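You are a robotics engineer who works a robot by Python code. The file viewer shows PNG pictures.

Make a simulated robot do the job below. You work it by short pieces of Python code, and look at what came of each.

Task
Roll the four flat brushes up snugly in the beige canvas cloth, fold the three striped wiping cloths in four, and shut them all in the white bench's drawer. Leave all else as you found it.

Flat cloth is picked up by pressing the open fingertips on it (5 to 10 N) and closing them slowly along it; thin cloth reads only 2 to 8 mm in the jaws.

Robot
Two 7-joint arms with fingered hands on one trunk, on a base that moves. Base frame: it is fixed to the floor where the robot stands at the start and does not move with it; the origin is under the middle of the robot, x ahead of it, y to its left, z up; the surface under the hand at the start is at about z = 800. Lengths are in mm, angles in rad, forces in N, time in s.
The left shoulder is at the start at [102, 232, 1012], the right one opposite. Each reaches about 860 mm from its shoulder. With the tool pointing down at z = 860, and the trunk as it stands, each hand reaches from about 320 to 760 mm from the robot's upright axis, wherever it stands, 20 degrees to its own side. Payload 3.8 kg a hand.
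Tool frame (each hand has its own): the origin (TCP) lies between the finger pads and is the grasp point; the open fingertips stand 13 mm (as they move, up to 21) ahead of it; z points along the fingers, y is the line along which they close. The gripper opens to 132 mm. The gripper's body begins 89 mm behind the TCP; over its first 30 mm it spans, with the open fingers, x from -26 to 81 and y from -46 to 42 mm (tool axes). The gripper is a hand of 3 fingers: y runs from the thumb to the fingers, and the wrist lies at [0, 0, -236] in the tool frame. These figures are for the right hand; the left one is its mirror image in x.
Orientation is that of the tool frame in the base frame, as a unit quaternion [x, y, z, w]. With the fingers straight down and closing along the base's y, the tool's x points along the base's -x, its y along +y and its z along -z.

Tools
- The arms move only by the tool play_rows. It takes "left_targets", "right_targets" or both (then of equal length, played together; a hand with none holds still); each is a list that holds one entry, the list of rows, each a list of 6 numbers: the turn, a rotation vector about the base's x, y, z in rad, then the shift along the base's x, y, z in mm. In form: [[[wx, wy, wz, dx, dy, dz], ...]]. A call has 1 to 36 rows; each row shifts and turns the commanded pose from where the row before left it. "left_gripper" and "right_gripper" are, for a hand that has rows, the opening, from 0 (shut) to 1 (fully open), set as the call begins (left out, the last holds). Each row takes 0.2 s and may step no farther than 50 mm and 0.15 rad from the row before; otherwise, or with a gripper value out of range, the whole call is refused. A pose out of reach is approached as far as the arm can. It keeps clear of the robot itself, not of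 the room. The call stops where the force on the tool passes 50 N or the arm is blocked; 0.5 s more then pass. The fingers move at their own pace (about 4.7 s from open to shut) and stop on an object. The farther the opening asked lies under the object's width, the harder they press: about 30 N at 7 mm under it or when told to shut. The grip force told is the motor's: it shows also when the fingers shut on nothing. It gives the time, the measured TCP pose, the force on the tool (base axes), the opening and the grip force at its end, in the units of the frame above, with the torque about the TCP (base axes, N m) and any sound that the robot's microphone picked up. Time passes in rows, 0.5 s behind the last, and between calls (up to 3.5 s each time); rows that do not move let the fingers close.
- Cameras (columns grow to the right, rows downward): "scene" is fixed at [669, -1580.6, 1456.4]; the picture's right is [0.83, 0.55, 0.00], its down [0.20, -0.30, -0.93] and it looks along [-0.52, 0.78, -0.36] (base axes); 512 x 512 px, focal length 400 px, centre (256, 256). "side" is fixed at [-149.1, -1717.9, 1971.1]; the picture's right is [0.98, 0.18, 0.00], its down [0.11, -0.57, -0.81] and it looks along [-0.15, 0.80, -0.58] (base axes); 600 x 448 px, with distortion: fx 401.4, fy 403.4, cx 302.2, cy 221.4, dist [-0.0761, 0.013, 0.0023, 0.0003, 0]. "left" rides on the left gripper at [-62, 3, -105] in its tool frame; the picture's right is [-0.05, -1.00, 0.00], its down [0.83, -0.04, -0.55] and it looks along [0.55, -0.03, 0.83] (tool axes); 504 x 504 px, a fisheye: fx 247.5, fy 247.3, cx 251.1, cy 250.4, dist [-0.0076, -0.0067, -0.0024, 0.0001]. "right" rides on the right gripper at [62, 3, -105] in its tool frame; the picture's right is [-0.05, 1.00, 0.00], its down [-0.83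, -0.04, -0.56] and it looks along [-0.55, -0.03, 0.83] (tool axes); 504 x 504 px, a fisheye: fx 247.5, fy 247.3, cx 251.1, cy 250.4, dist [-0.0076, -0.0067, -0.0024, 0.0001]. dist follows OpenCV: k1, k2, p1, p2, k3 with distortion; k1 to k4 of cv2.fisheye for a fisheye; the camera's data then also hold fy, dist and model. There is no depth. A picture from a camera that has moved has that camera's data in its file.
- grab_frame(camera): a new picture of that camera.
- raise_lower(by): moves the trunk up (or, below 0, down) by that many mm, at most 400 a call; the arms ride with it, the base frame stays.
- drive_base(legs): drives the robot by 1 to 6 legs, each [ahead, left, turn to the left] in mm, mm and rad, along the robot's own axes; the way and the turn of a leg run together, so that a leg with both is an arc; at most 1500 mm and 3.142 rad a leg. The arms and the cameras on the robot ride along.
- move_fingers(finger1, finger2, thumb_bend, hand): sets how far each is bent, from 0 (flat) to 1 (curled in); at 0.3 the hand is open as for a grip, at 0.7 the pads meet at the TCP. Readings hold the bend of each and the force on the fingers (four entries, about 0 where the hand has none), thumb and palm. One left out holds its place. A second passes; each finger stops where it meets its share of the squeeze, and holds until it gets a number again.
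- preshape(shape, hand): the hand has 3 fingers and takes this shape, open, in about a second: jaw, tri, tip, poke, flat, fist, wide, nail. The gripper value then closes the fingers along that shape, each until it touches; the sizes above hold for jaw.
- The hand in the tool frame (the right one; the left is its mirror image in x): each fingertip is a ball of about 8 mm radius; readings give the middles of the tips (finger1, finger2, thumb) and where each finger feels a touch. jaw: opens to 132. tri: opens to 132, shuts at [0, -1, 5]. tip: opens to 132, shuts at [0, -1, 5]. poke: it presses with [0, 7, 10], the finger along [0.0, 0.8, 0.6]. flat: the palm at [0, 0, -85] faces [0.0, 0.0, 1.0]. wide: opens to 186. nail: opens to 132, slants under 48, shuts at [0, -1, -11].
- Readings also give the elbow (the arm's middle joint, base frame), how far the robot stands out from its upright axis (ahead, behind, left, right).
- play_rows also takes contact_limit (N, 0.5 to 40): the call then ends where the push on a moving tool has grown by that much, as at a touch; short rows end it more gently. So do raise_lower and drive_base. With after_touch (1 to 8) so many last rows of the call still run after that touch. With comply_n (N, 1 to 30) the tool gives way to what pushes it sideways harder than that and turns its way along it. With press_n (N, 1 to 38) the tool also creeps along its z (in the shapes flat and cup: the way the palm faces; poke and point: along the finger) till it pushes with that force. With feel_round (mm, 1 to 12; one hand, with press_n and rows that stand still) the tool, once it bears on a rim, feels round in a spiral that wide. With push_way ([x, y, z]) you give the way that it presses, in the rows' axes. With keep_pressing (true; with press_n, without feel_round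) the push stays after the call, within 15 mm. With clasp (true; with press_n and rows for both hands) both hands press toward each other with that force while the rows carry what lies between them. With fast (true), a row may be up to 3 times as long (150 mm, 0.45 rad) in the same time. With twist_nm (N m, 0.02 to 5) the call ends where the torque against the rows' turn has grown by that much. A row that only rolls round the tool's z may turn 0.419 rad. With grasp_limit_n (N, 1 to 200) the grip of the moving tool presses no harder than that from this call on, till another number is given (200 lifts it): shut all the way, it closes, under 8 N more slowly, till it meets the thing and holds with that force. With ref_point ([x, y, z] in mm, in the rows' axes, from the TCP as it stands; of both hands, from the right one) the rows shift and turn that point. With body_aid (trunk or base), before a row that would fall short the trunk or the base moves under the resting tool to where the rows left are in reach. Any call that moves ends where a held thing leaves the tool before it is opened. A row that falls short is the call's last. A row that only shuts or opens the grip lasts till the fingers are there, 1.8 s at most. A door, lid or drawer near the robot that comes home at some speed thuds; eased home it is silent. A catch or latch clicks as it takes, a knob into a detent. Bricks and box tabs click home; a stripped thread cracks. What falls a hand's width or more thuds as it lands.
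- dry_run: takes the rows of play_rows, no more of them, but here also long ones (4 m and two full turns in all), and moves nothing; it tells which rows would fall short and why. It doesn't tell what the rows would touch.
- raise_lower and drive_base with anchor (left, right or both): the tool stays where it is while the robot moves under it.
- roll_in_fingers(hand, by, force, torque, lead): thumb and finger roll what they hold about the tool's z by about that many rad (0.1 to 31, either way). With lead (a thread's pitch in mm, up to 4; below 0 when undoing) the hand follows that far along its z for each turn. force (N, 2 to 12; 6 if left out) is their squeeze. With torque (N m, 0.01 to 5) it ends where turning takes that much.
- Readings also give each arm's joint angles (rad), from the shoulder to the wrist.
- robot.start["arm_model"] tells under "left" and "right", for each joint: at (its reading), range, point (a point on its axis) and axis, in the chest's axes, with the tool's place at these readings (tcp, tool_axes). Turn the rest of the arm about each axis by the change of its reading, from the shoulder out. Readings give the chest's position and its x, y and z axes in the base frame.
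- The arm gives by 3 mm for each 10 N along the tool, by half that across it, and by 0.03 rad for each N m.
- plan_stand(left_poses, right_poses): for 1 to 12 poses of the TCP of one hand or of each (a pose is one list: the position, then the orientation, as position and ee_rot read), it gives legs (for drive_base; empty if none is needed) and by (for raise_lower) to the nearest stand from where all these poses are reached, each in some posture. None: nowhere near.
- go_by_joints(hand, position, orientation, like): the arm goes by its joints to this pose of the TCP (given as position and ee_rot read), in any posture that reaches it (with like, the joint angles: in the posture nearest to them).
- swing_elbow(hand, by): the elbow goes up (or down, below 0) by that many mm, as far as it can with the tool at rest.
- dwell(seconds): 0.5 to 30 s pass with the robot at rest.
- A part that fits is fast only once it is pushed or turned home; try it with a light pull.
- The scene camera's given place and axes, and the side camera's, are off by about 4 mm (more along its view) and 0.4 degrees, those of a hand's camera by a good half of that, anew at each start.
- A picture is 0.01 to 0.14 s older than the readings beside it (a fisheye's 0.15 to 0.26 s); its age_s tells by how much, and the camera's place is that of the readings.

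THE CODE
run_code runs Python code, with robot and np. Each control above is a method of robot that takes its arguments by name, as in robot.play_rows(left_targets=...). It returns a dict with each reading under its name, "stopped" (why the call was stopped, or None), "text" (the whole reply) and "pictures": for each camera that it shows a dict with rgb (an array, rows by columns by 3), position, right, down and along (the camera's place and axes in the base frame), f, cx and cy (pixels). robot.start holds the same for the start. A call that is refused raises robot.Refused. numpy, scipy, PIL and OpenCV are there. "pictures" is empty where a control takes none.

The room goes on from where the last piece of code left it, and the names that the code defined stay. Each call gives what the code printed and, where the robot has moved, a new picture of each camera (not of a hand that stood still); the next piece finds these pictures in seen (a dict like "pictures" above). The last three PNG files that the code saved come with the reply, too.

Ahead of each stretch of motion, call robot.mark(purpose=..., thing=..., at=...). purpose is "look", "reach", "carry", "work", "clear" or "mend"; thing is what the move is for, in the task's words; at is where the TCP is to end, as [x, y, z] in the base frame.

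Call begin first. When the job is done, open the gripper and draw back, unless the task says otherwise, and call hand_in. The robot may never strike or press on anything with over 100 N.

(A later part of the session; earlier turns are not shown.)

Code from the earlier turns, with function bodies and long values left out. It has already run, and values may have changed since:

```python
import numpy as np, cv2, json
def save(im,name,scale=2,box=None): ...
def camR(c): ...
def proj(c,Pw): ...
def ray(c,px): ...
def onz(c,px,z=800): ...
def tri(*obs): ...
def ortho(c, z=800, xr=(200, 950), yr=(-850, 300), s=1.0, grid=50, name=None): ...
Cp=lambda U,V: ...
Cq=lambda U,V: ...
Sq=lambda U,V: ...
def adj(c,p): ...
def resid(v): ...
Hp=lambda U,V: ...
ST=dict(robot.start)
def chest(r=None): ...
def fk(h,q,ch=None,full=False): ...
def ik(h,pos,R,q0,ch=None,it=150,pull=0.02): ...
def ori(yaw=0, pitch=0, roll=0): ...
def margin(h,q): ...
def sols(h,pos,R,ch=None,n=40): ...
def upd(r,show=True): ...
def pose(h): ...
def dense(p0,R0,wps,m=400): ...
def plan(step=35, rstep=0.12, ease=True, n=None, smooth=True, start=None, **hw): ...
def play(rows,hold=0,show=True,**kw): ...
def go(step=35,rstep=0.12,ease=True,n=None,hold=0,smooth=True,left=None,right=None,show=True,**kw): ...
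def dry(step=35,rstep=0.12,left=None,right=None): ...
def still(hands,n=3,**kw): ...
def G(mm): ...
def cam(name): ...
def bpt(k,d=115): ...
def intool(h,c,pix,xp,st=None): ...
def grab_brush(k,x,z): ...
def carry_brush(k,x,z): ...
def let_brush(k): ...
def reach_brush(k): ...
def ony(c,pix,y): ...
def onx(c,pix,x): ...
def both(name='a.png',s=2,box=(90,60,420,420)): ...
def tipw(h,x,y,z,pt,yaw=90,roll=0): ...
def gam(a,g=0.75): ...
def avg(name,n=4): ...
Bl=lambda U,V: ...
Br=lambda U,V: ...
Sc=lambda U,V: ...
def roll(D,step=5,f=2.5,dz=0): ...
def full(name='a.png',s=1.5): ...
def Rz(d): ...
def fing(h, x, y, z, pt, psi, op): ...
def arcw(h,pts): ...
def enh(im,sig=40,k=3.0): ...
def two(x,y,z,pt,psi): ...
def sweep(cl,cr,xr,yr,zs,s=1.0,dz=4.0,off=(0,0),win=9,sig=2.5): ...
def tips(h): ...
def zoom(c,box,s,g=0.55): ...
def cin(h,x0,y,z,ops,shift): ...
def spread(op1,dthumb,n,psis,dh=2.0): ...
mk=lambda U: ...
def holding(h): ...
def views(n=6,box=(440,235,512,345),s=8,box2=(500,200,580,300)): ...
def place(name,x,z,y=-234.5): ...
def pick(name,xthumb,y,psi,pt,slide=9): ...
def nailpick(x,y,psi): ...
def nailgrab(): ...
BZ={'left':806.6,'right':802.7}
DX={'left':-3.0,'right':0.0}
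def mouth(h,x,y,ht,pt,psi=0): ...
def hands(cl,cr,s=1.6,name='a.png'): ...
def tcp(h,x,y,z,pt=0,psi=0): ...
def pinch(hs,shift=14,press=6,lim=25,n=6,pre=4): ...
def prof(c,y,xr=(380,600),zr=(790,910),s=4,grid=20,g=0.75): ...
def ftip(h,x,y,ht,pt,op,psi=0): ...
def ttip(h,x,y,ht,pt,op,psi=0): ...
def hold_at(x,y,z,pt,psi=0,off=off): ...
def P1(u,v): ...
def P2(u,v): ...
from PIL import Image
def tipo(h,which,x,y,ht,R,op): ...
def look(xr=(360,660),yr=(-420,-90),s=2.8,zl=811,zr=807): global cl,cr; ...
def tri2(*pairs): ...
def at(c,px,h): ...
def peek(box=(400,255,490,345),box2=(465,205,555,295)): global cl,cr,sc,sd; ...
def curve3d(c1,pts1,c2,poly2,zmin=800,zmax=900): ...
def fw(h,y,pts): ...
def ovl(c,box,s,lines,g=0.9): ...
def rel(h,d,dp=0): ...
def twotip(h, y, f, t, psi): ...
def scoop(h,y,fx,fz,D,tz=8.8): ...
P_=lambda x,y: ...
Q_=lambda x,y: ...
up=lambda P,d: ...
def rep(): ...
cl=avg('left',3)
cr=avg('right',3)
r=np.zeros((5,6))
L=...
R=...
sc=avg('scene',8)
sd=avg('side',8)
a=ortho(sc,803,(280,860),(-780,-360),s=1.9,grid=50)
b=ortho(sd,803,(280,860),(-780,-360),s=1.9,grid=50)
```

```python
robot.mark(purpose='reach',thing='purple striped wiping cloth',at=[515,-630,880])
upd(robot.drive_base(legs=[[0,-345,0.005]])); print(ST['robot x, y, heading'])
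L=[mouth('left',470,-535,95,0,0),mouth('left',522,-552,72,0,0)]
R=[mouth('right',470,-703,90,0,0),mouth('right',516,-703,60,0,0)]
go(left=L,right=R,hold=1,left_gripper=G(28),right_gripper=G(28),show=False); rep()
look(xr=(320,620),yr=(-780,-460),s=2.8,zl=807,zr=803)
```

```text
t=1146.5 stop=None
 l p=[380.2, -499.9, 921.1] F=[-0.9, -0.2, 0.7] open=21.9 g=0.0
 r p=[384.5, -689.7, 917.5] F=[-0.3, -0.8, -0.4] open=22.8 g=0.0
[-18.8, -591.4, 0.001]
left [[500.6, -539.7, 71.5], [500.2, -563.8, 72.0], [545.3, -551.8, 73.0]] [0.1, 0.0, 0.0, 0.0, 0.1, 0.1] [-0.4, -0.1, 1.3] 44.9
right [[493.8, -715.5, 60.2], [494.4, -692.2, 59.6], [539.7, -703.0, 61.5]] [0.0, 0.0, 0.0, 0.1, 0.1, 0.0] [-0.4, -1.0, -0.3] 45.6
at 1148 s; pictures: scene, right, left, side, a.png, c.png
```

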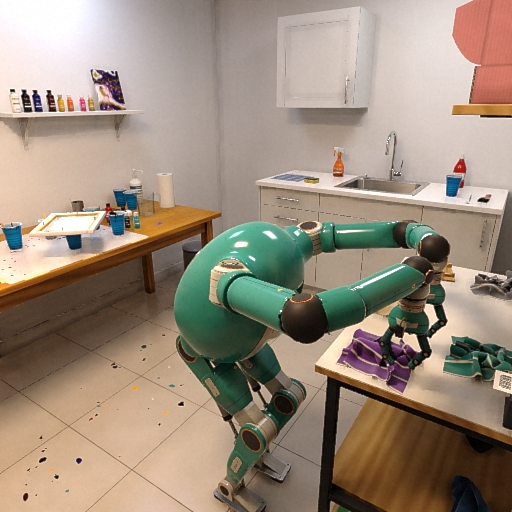

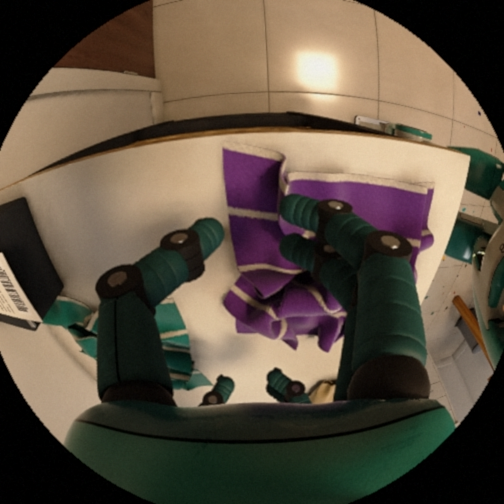

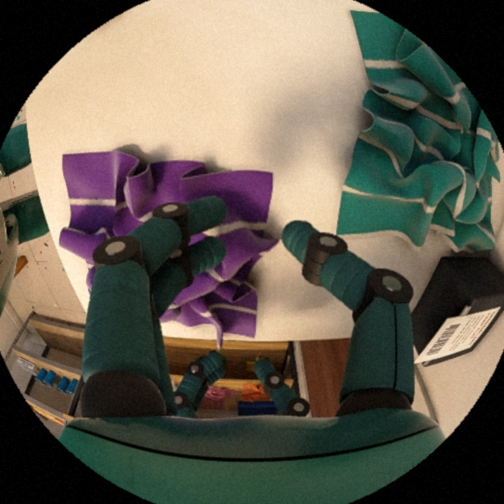

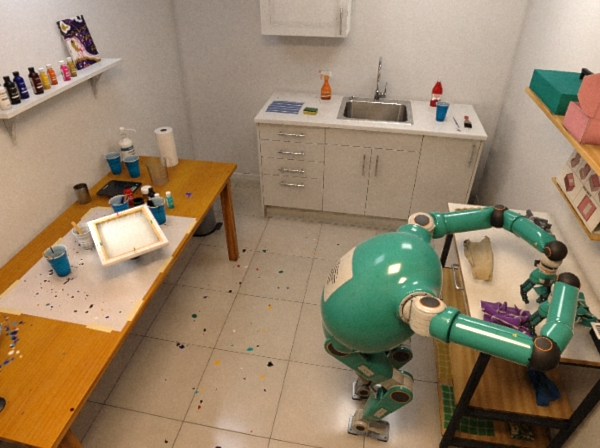

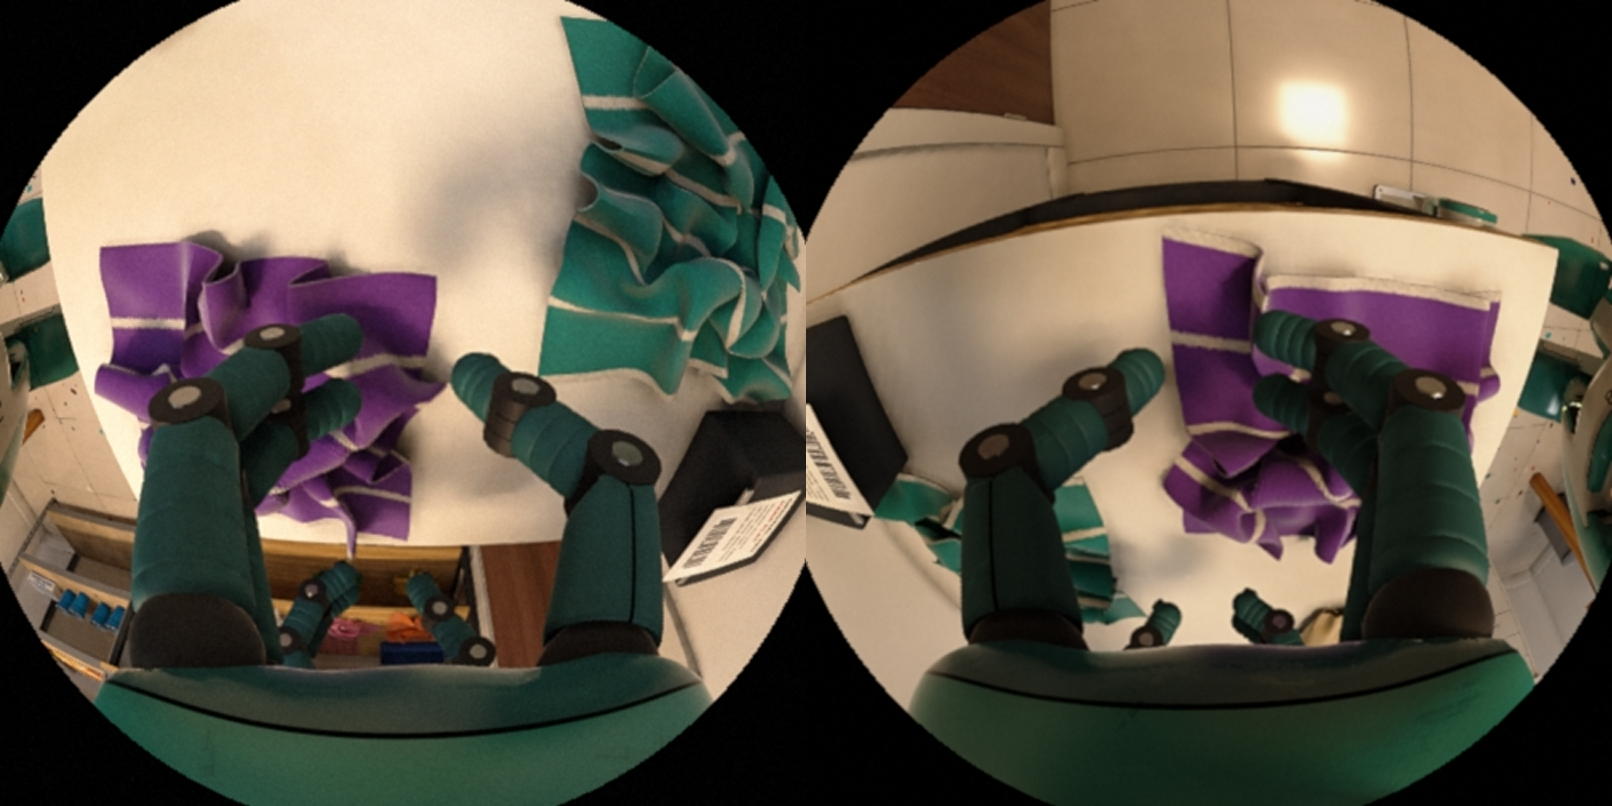

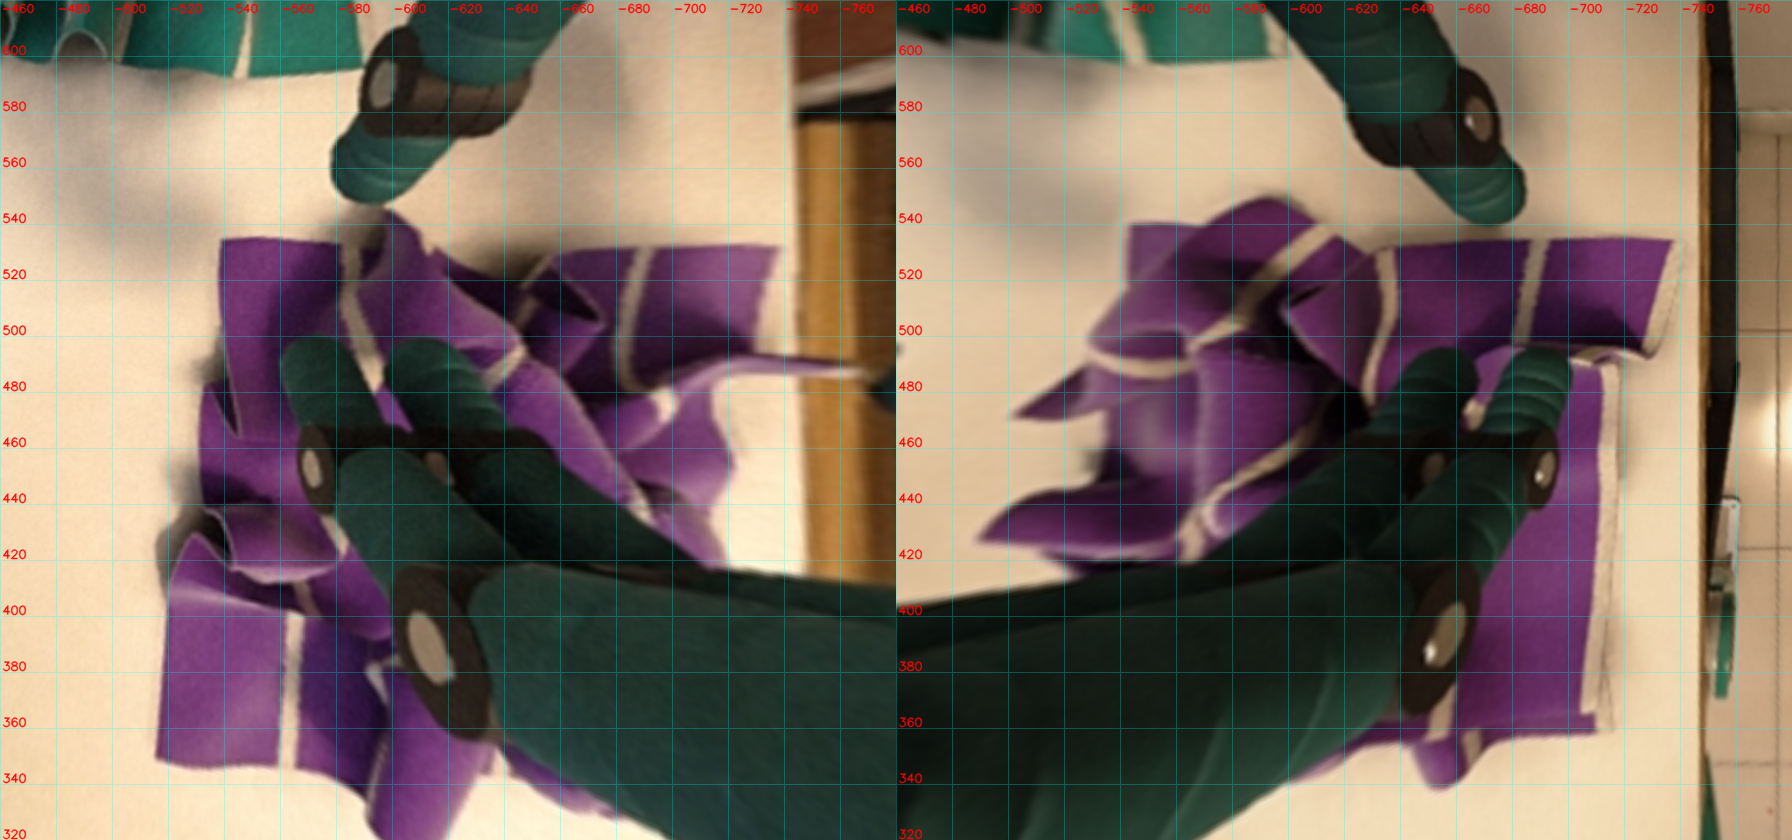

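```python
Lf=mouth('left',524,-562,9,-1.5,0); Rf=mouth('right',522,-713,8.5,-1.5,0)
go(left=[up(Lf,25),Lf],right=[up(Rf,22),Rf],n=8,show=False)
pinch(['left','right'],shift=10,press=6,lim=25,n=6,pre=3)
rep()
robot.mark(purpose='work',thing='purple striped wiping cloth',at=[505,-635,860])
r=np.zeros((5,6)); r[:,5]=[3,8,11,11,7]; r[:,3]=[0,-1,-2,-3,-3]
play({'left':r,'right':r},hold=1,show=False); rep()
peek((335,300,450,400),(470,260,570,360))
```

```text
left pressed [[498.5, -550.6, 816.3], [498.1, -574.7, 816.8], [543.2, -562.5, 816.8]] [0.1, 0.0, 0.1, 0.0, 3.2, 0.0] [-0.3, 1.2, 6.9]
right pressed [[500.1, -724.1, 813.3], [499.6, -700.0, 812.7], [544.8, -711.9, 813.5]] [0.1, 0.0, 0.0, 0.1, 0.0, 0.0] [0.4, -1.3, 5.8]
t=1153.2 stop=None
 l p=[510.1, -562.5, 819.4] F=[-0.4, 0.0, 0.8] open=0.0 g=24.4
 r p=[511.6, -712.7, 816.4] F=[-0.4, -1.3, 4.4] open=0.0 g=24.9
holding [-4.2, 0.9]
left [[515.9, -550.7, 9.4], [515.0, -574.3, 9.6], [511.4, -562.7, 11.8]] [0.0, 0.0, 0.0, 0.0, 0.0, 0.0] [-0.4, 0.0, 0.8] -4.2
right [[511.0, -724.3, 9.9], [510.4, -700.6, 8.1], [511.6, -712.5, 9.8]] [0.0, 0.1, 0.0, 0.0, 0.0, 0.0] [-0.4, -1.3, 4.4] 0.9
left [[504.8, -550.5, 50.1], [504.6, -573.5, 49.8], [505.4, -562.2, 51.7]] [0.1, 0.0, 0.0, 0.0, 0.0, 0.0] [-0.6, 0.0, 1.0] 0.6
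right [[501.0, -725.5, 47.6], [501.2, -701.2, 48.9], [505.4, -713.0, 50.0]] [0.1, 0.0, 0.0, 0.1, 0.0, 0.0] [0.0, -0.8, -0.5] 4.2
at 1155 s; pictures: scene, right, left, side, a.png, b.png
```

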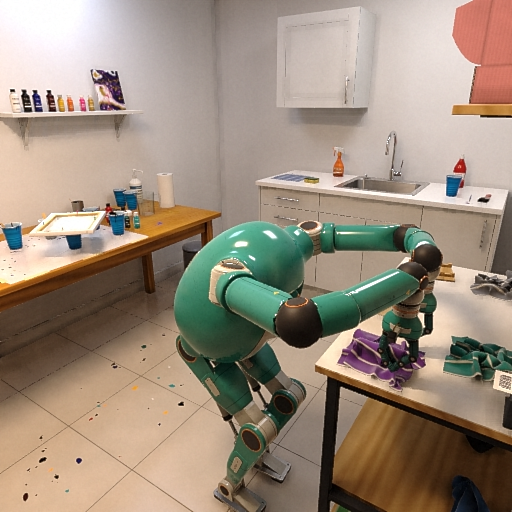

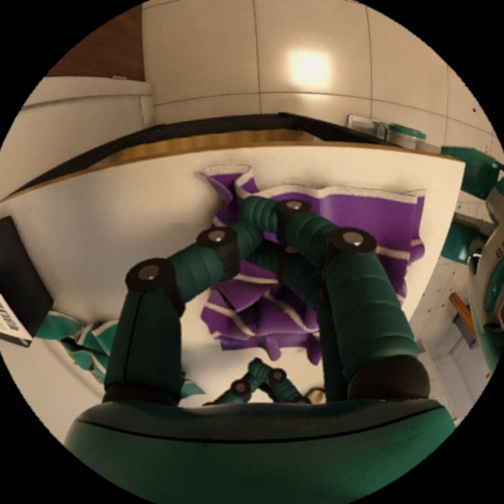

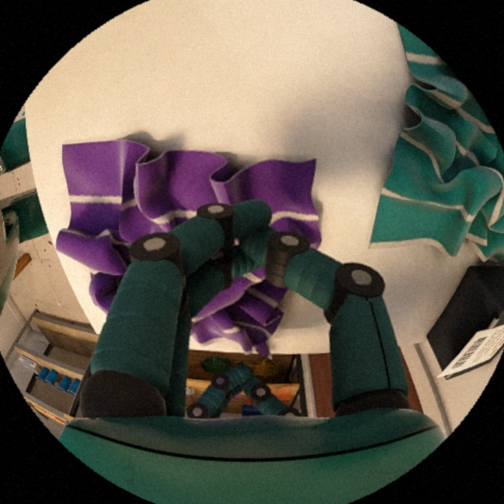

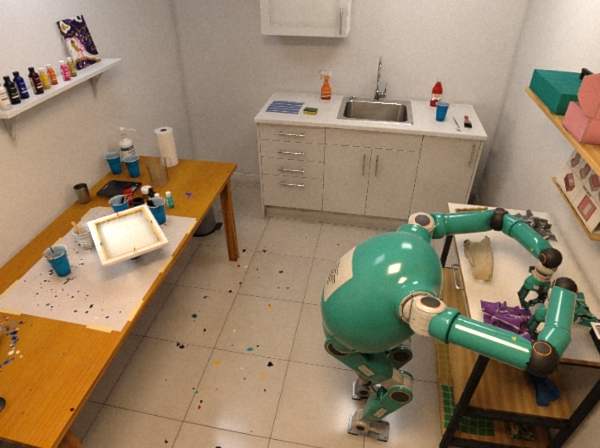

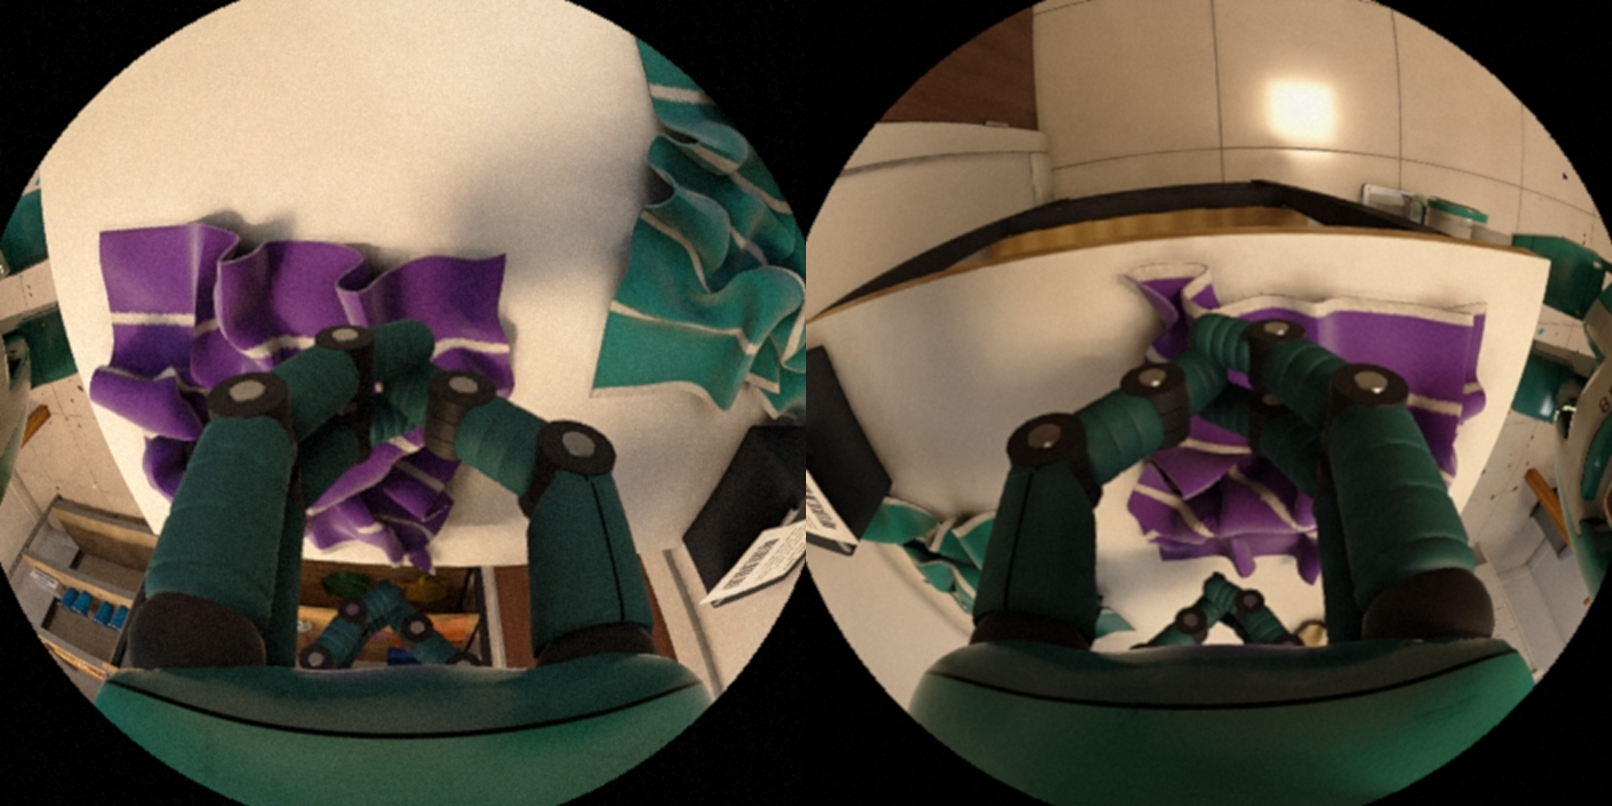

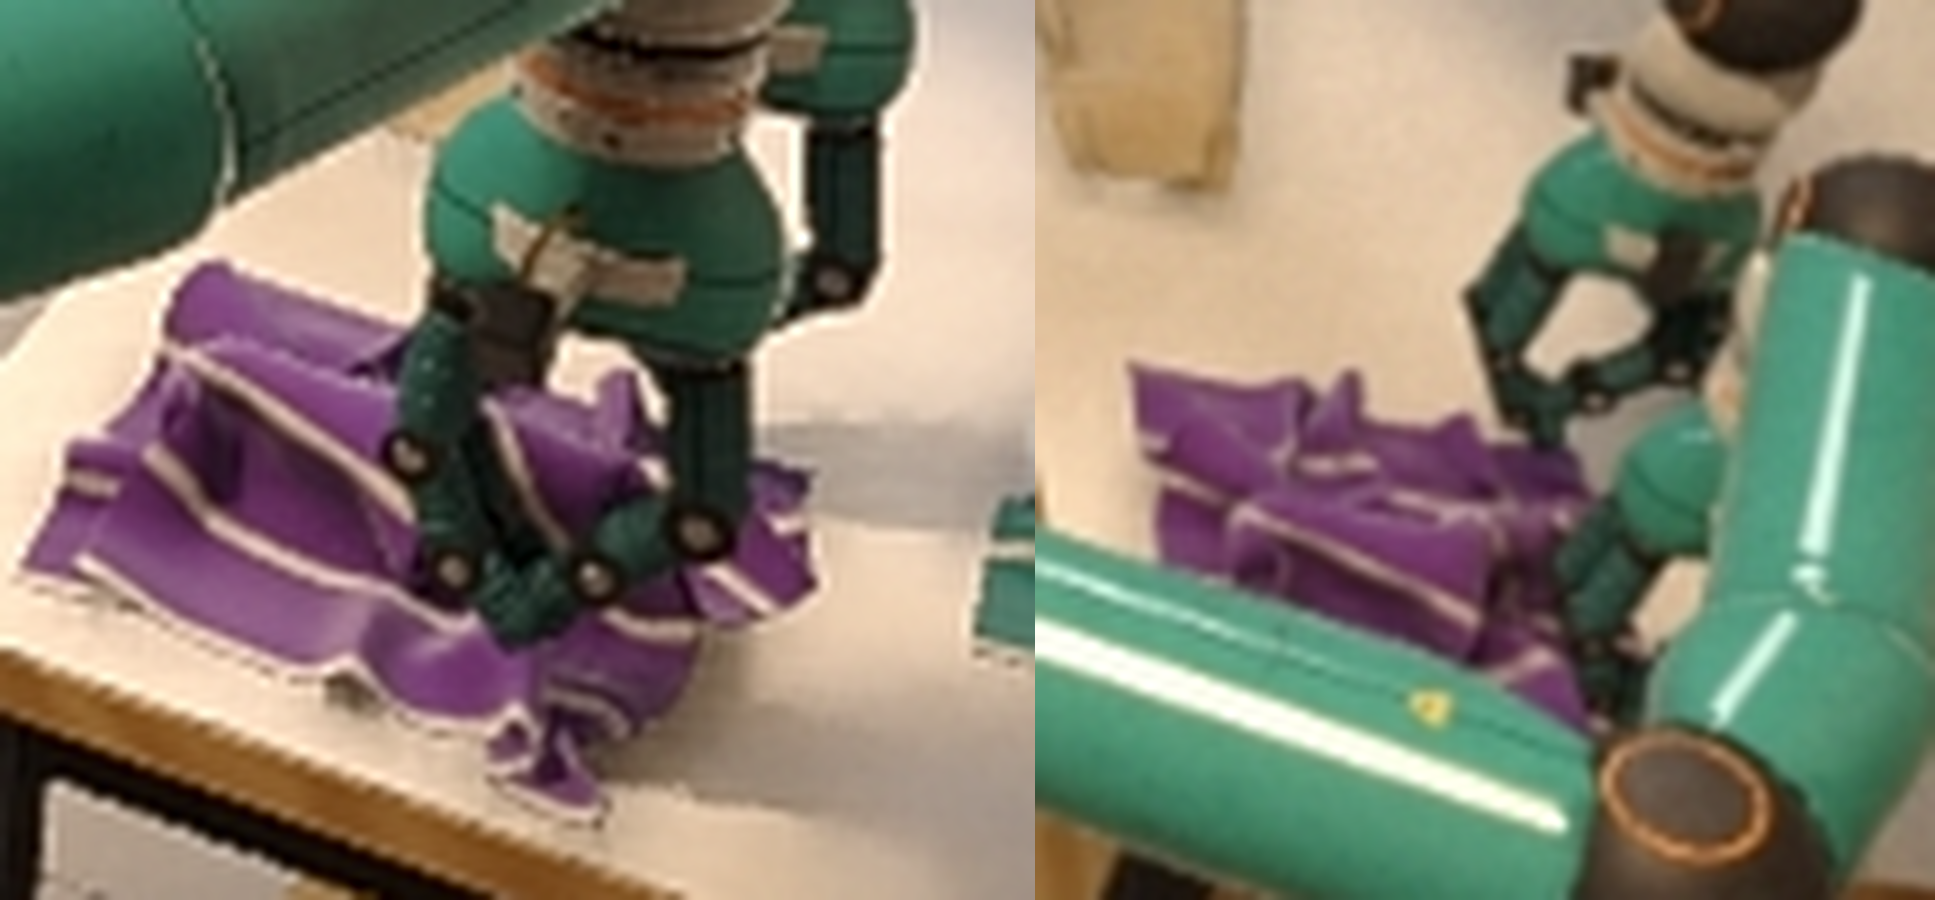

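```python
robot.mark(purpose='mend',thing='purple striped wiping cloth',at=[497,-637,850])
go(left=[mouth('left',499,-562,44,0,0)],right=[mouth('right',494,-712,44,0,0)],n=9,hold=1,left_gripper=G(46),right_gripper=G(46),show=False); rep()
look(xr=(400,600),yr=(-780,-500),s=3.3,zl=809,zr=805)
```

```text
left [[469.3, -551.0, 42.5], [468.6, -574.5, 42.9], [531.6, -562.4, 44.0]] [0.0, 0.0, 0.0, 0.0, 0.0, 0.0] [-0.2, -0.1, 1.1] 62.7
right [[462.3, -723.9, 44.6], [462.1, -699.5, 43.4], [526.1, -712.0, 44.2]] [0.0, 0.1, 0.1, 0.0, 0.1, 0.0] [-0.2, -1.0, -0.4] 63.9
at 1158 s; pictures: scene, right, left, side, a.png, c.png
```

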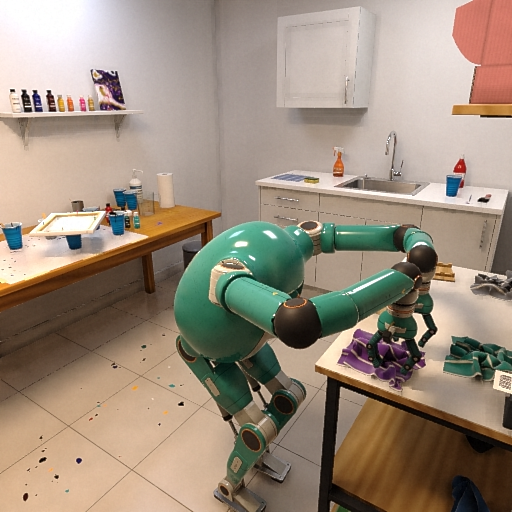

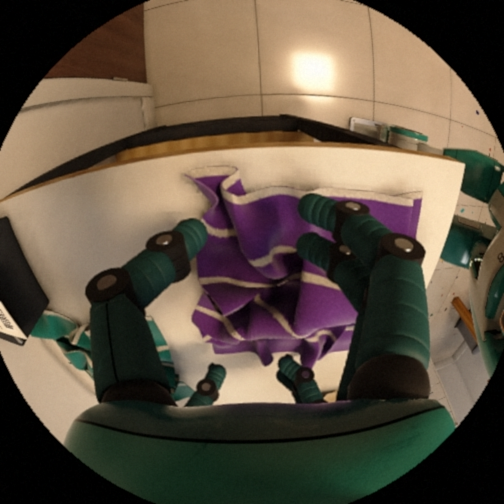

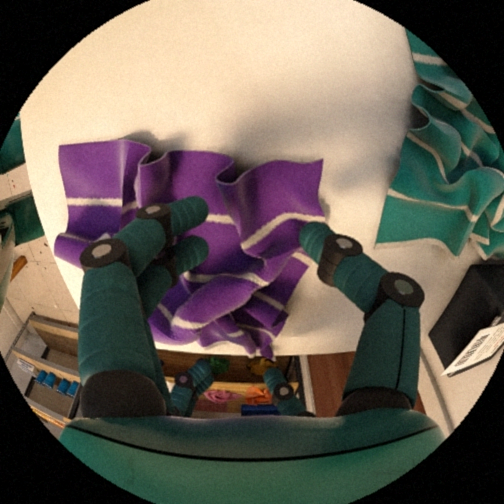

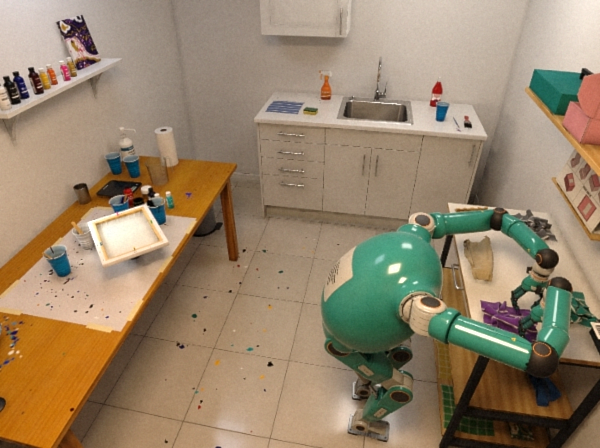

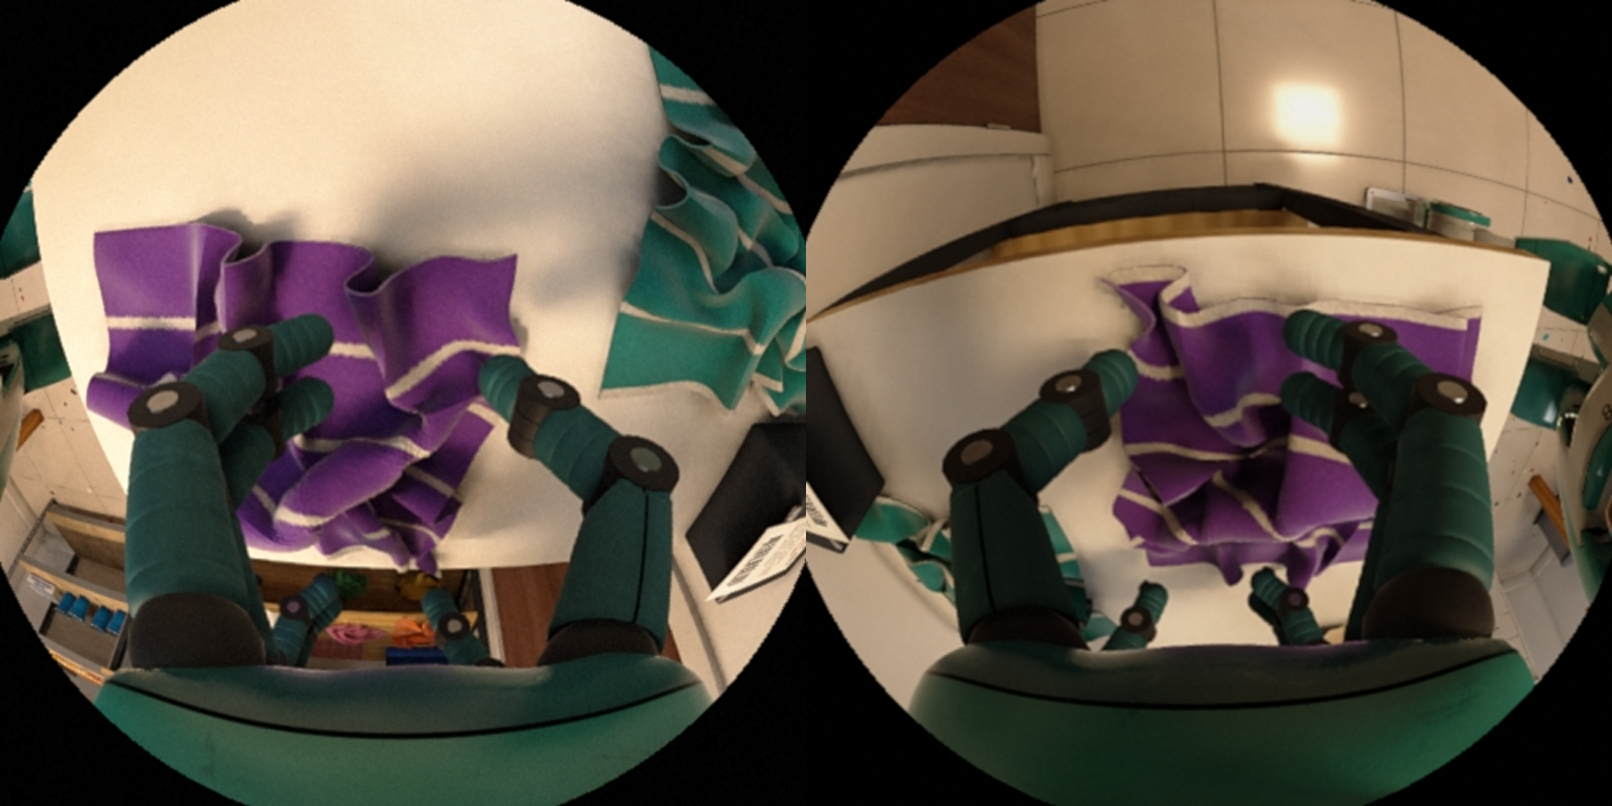

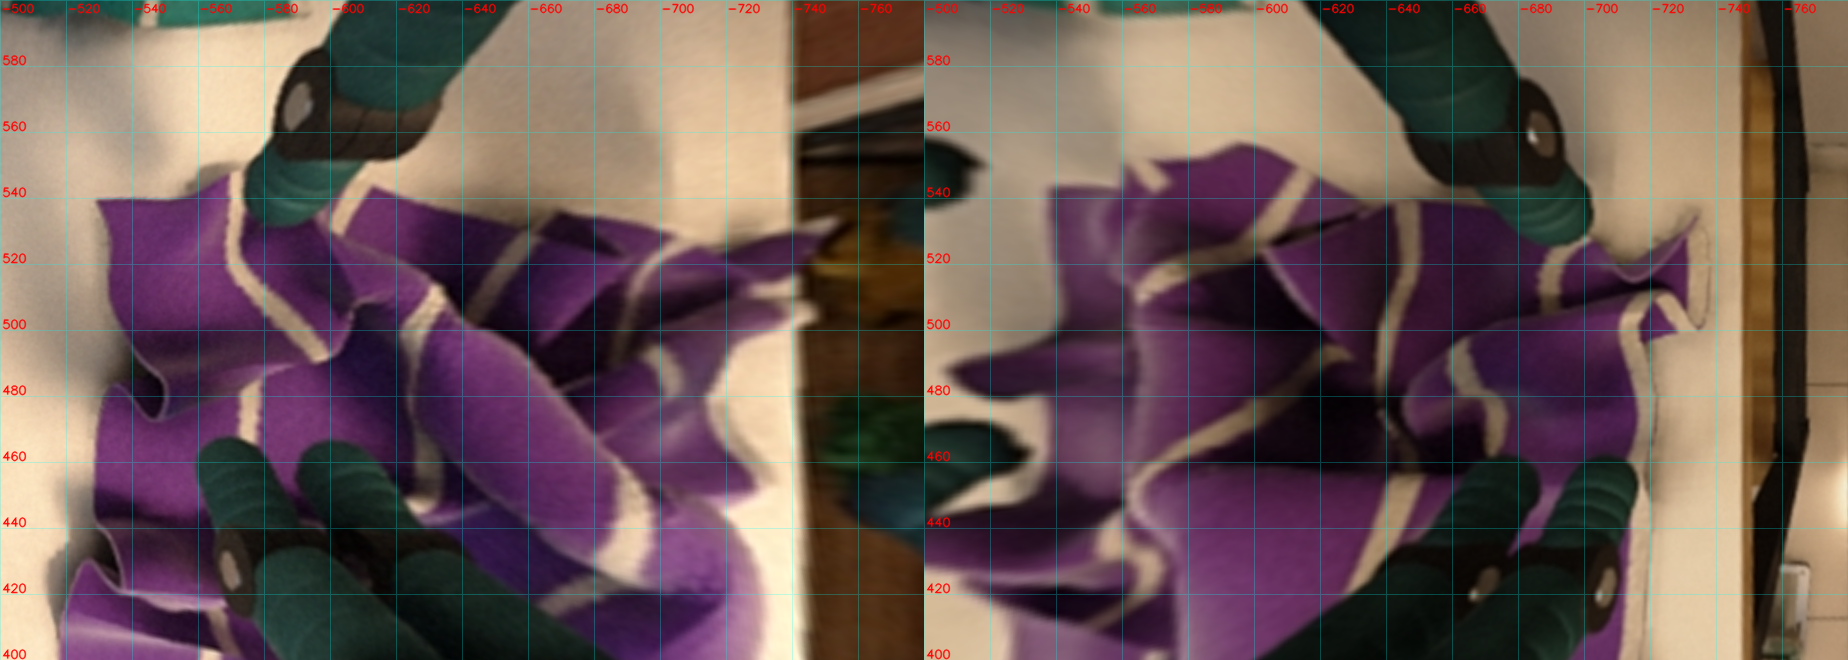

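```python
def pinch2(hs,shift=0,press=8,sink=2.0,lim=25,n=10,pre=3,extra=None,**kw):
    if pre: still(hs+(list(extra) if extra else []),pre,press_n=press,show=False)
    for h in hs: print(h,'pressed',(tips(h)-[DX[h],0,BZ[h]]).round(1).tolist(),ST[h+'_force'])
    rows={}
    for h in hs:
        d=pose(h)[1][:,1].copy(); d[2]=0; d/=np.linalg.norm(d)
        s=shift[h] if isinstance(shift,dict) else shift
        r=np.zeros((n+3,6)); r[:n,3:]=d*s/n; r[:n,5]-=sink/n; rows[h]=r
    if extra:
        for h,r in extra.items():
            q=np.zeros((n+3,6)); q[:len(r)]=r; rows[h]=q
    play(rows,grasp_limit_n=lim,show=False,**{h+'_gripper':0 for h in hs},**kw)
    for h in hs: print(h,'holding',holding(h),'open',ST[h+'_opening'],'F',ST[h+'_force'],ST[h+'_fingertips'])
robot.mark(purpose='reach',thing='purple striped wiping cloth',at=[505,-635,815])
Lf,ol=twotip('left',-556,(484,11),(535,11),0)
Rf=mouth('right',497,-716,10.5,0,-10)
go(left=[up(Lf,10),Lf],right=[up(Rf,10),Rf],n=7,left_gripper=G(ol),show=False); rep()
look(xr=(400,600),yr=(-780,-500),s=3.3,zl=809,zr=805)
```

```text
left [[483.6, -543.5, 11.5], [483.4, -568.1, 11.6], [535.8, -555.9, 11.3]] [0.0, 0.0, 0.0, 0.0, 0.0, 0.0] [-0.2, -0.7, 2.4] 52.3
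right [[464.0, -723.1, 9.7], [468.0, -699.1, 8.6], [528.8, -722.4, 10.2]] [0.1, 0.1, 0.0, 0.0, 0.1, 0.0] [-0.3, -0.9, -0.4] 63.9
at 1160 s; pictures: scene, right, left, side, a.png, c.png
```

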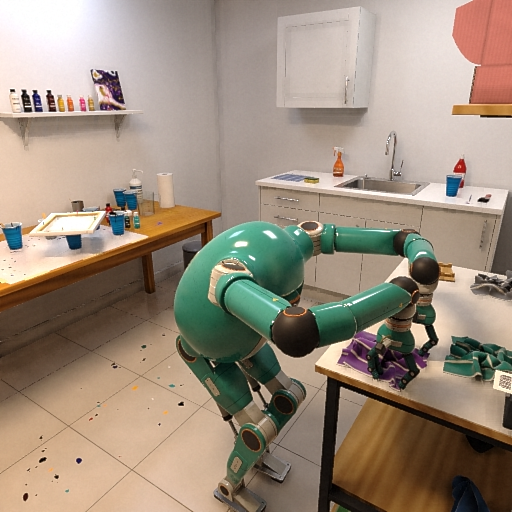

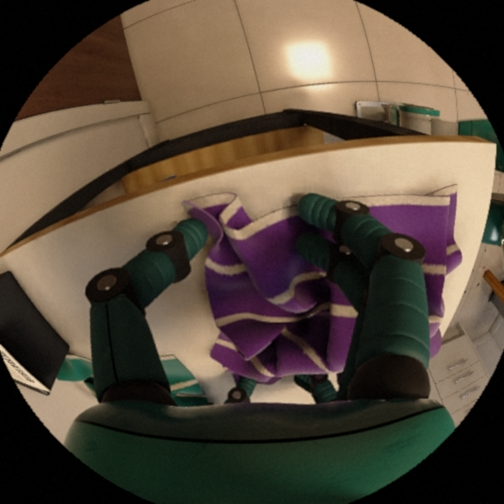

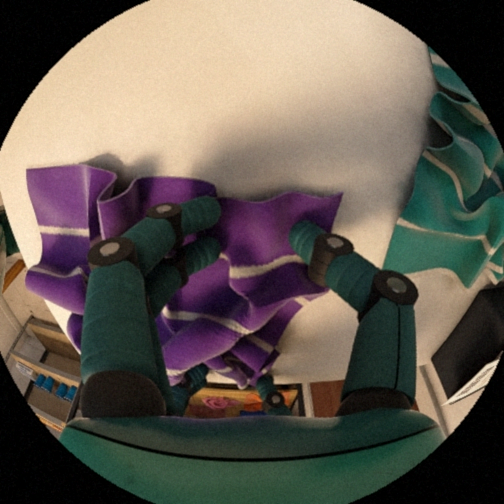

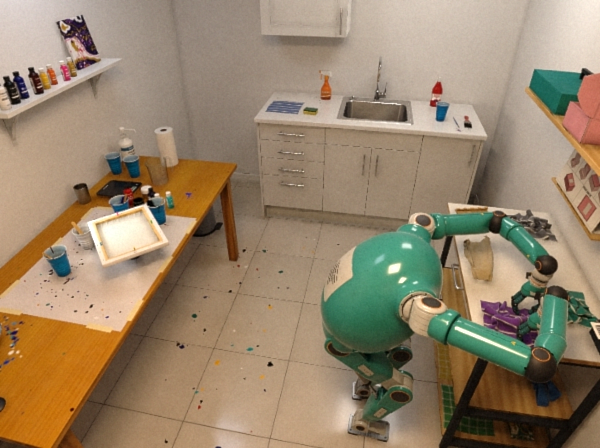

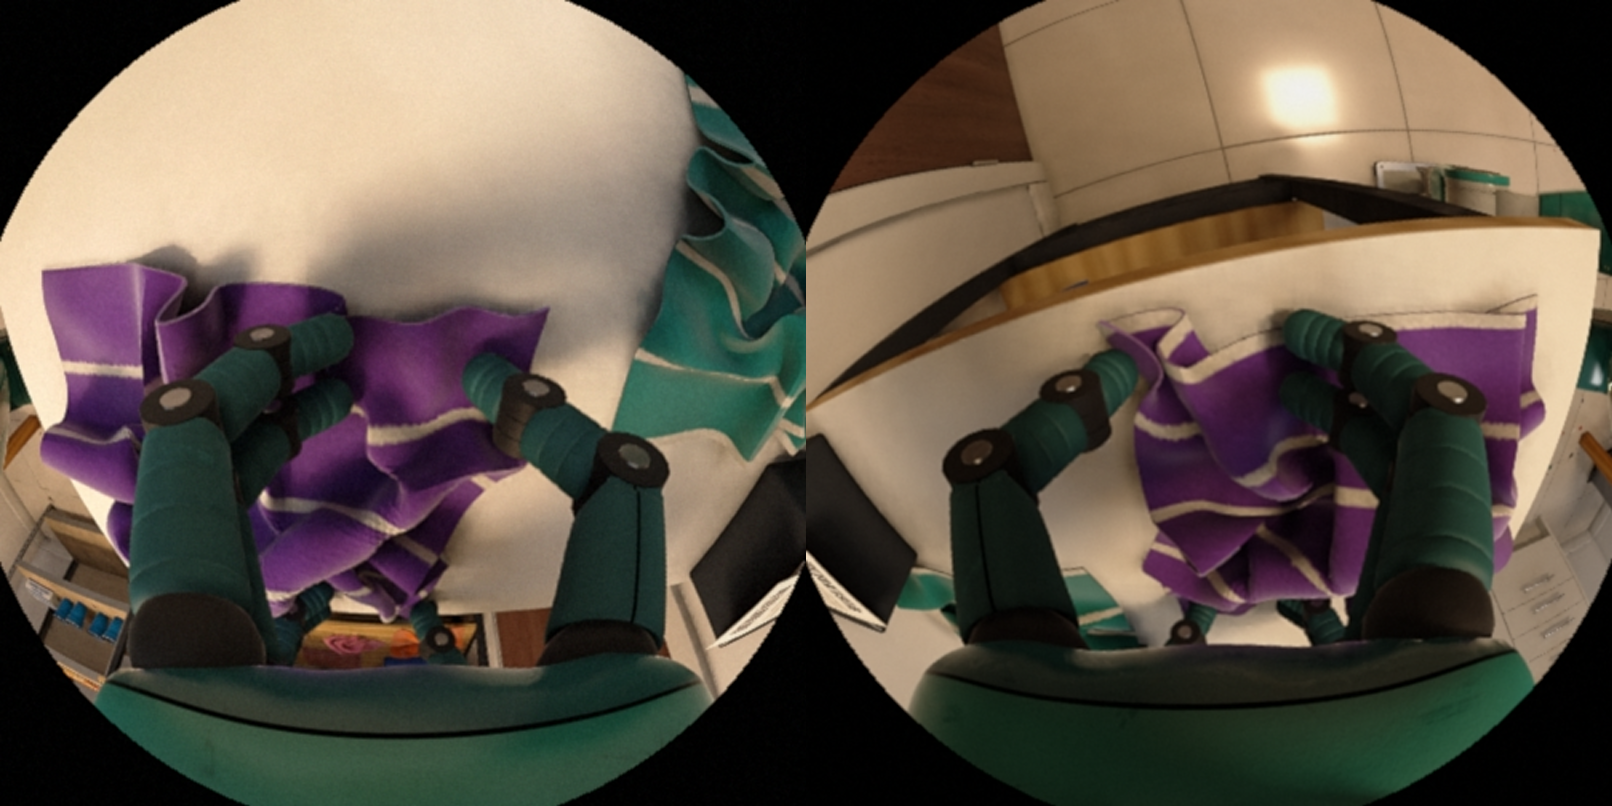

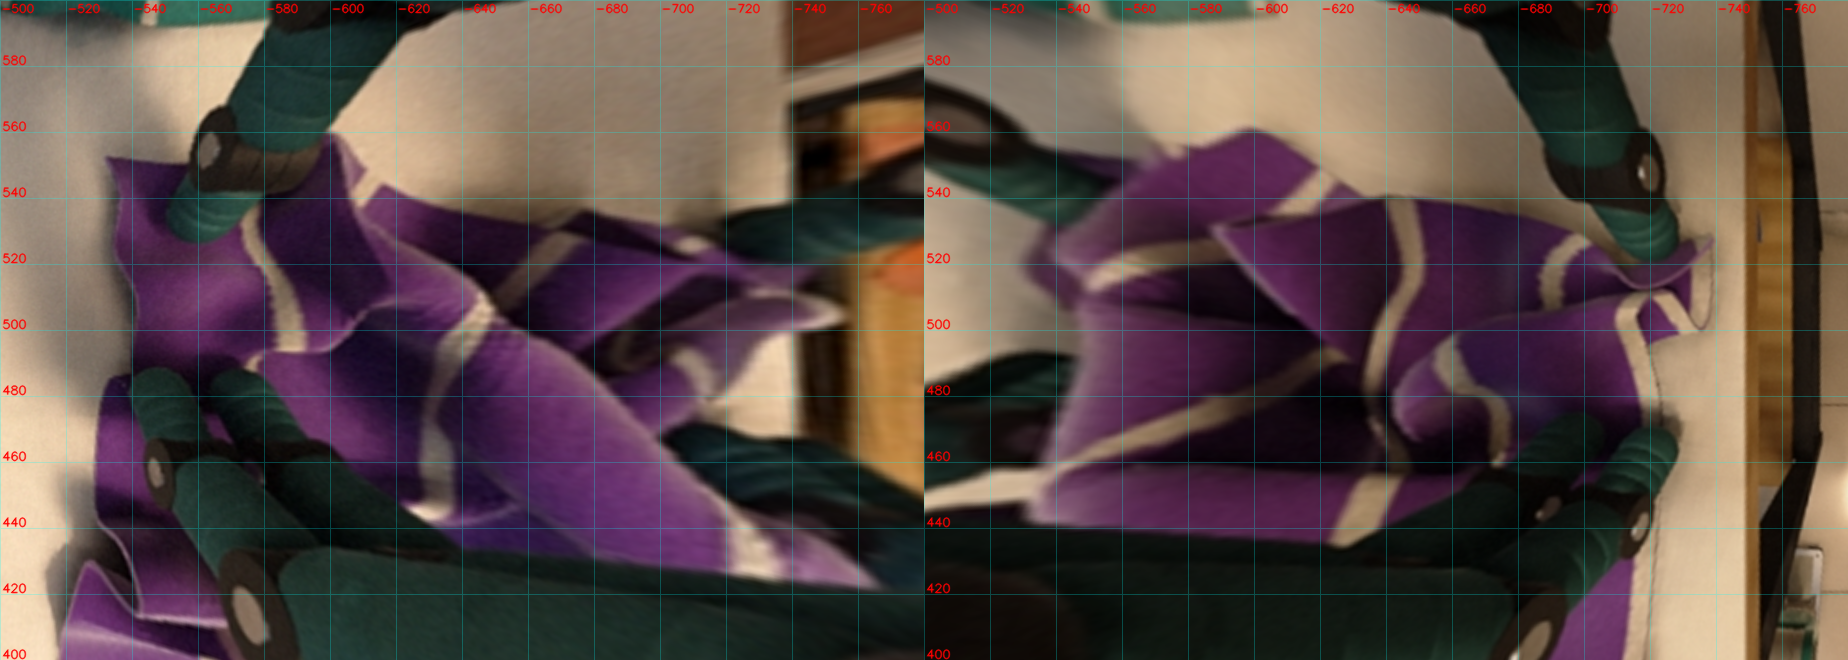

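```python
Ra=ttip('right',531,-718,16,-14,46,-10)
Rb=ttip('right',530,-715,20,-10,26,-8)
Rc=ttip('right',530,-715,9.5,0,26,-8)
go(right=[Ra,Rb,Rc],n=9,right_gripper=G(26),show=False); rep()
pinch2(['left','right'],shift={'left':-6,'right':6},press=8,sink=2,n=9)
robot.mark(purpose='work',thing='purple striped wiping cloth',at=[505,-635,860])
r=np.zeros((5,6)); r[:,5]=[4,8,11,11,7]; r[:,3]=[0,-1,-2,-3,-3]
play({'left':r,'right':r},hold=1,show=False); rep()
peek((335,300,450,400),(470,260,570,360))
```

```text
left [[483.9, -543.8, 10.6], [483.4, -567.9, 11.8], [535.8, -555.6, 11.3]] [0.0, 0.0, 0.0, 0.1, 0.0, 0.0] [0.5, -0.7, 2.8] 52.1
right [[486.5, -720.5, 9.4], [490.2, -696.6, 9.5], [530.9, -714.4, 10.3]] [0.0, 0.0, 0.1, 0.0, 0.0, 0.0] [-0.7, -0.8, 1.5] 42.9
left pressed [[483.5, -543.7, 10.3], [484.4, -567.2, 10.6], [534.9, -556.1, 10.9]] [0.2, -0.2, 6.8]
right pressed [[486.5, -721.1, 8.3], [490.7, -697.5, 7.9], [530.4, -714.7, 9.4]] [-0.7, -1.8, 8.2]
left holding 12.8 open 0.0 F [-3.0, 0.5, 10.9] [[-12.1, 9.7, 5.6], [11.8, 7.7, 5.8], [0.0, -4.1, 4.7]]
right holding 15.3 open 2.4 F [2.2, -1.1, 8.7] [[11.7, 7.7, 4.5], [-12.6, 7.0, 3.7], [-0.3, -8.0, 2.7]]
left [[498.0, -543.4, 46.3], [498.6, -568.0, 46.0], [510.0, -555.8, 46.8]] [0.0, 0.0, 0.0, 0.0, 0.0, 0.0] [-0.5, -0.2, 0.7] 11.7
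right [[486.2, -721.5, 45.1], [488.3, -697.2, 46.0], [500.2, -711.6, 46.4]] [0.0, 0.1, 0.1, 0.1, 0.0, 0.1] [-0.2, -0.9, -0.5] 13.1
at 1169 s; pictures: scene, right, left, side, a.png, b.png
```

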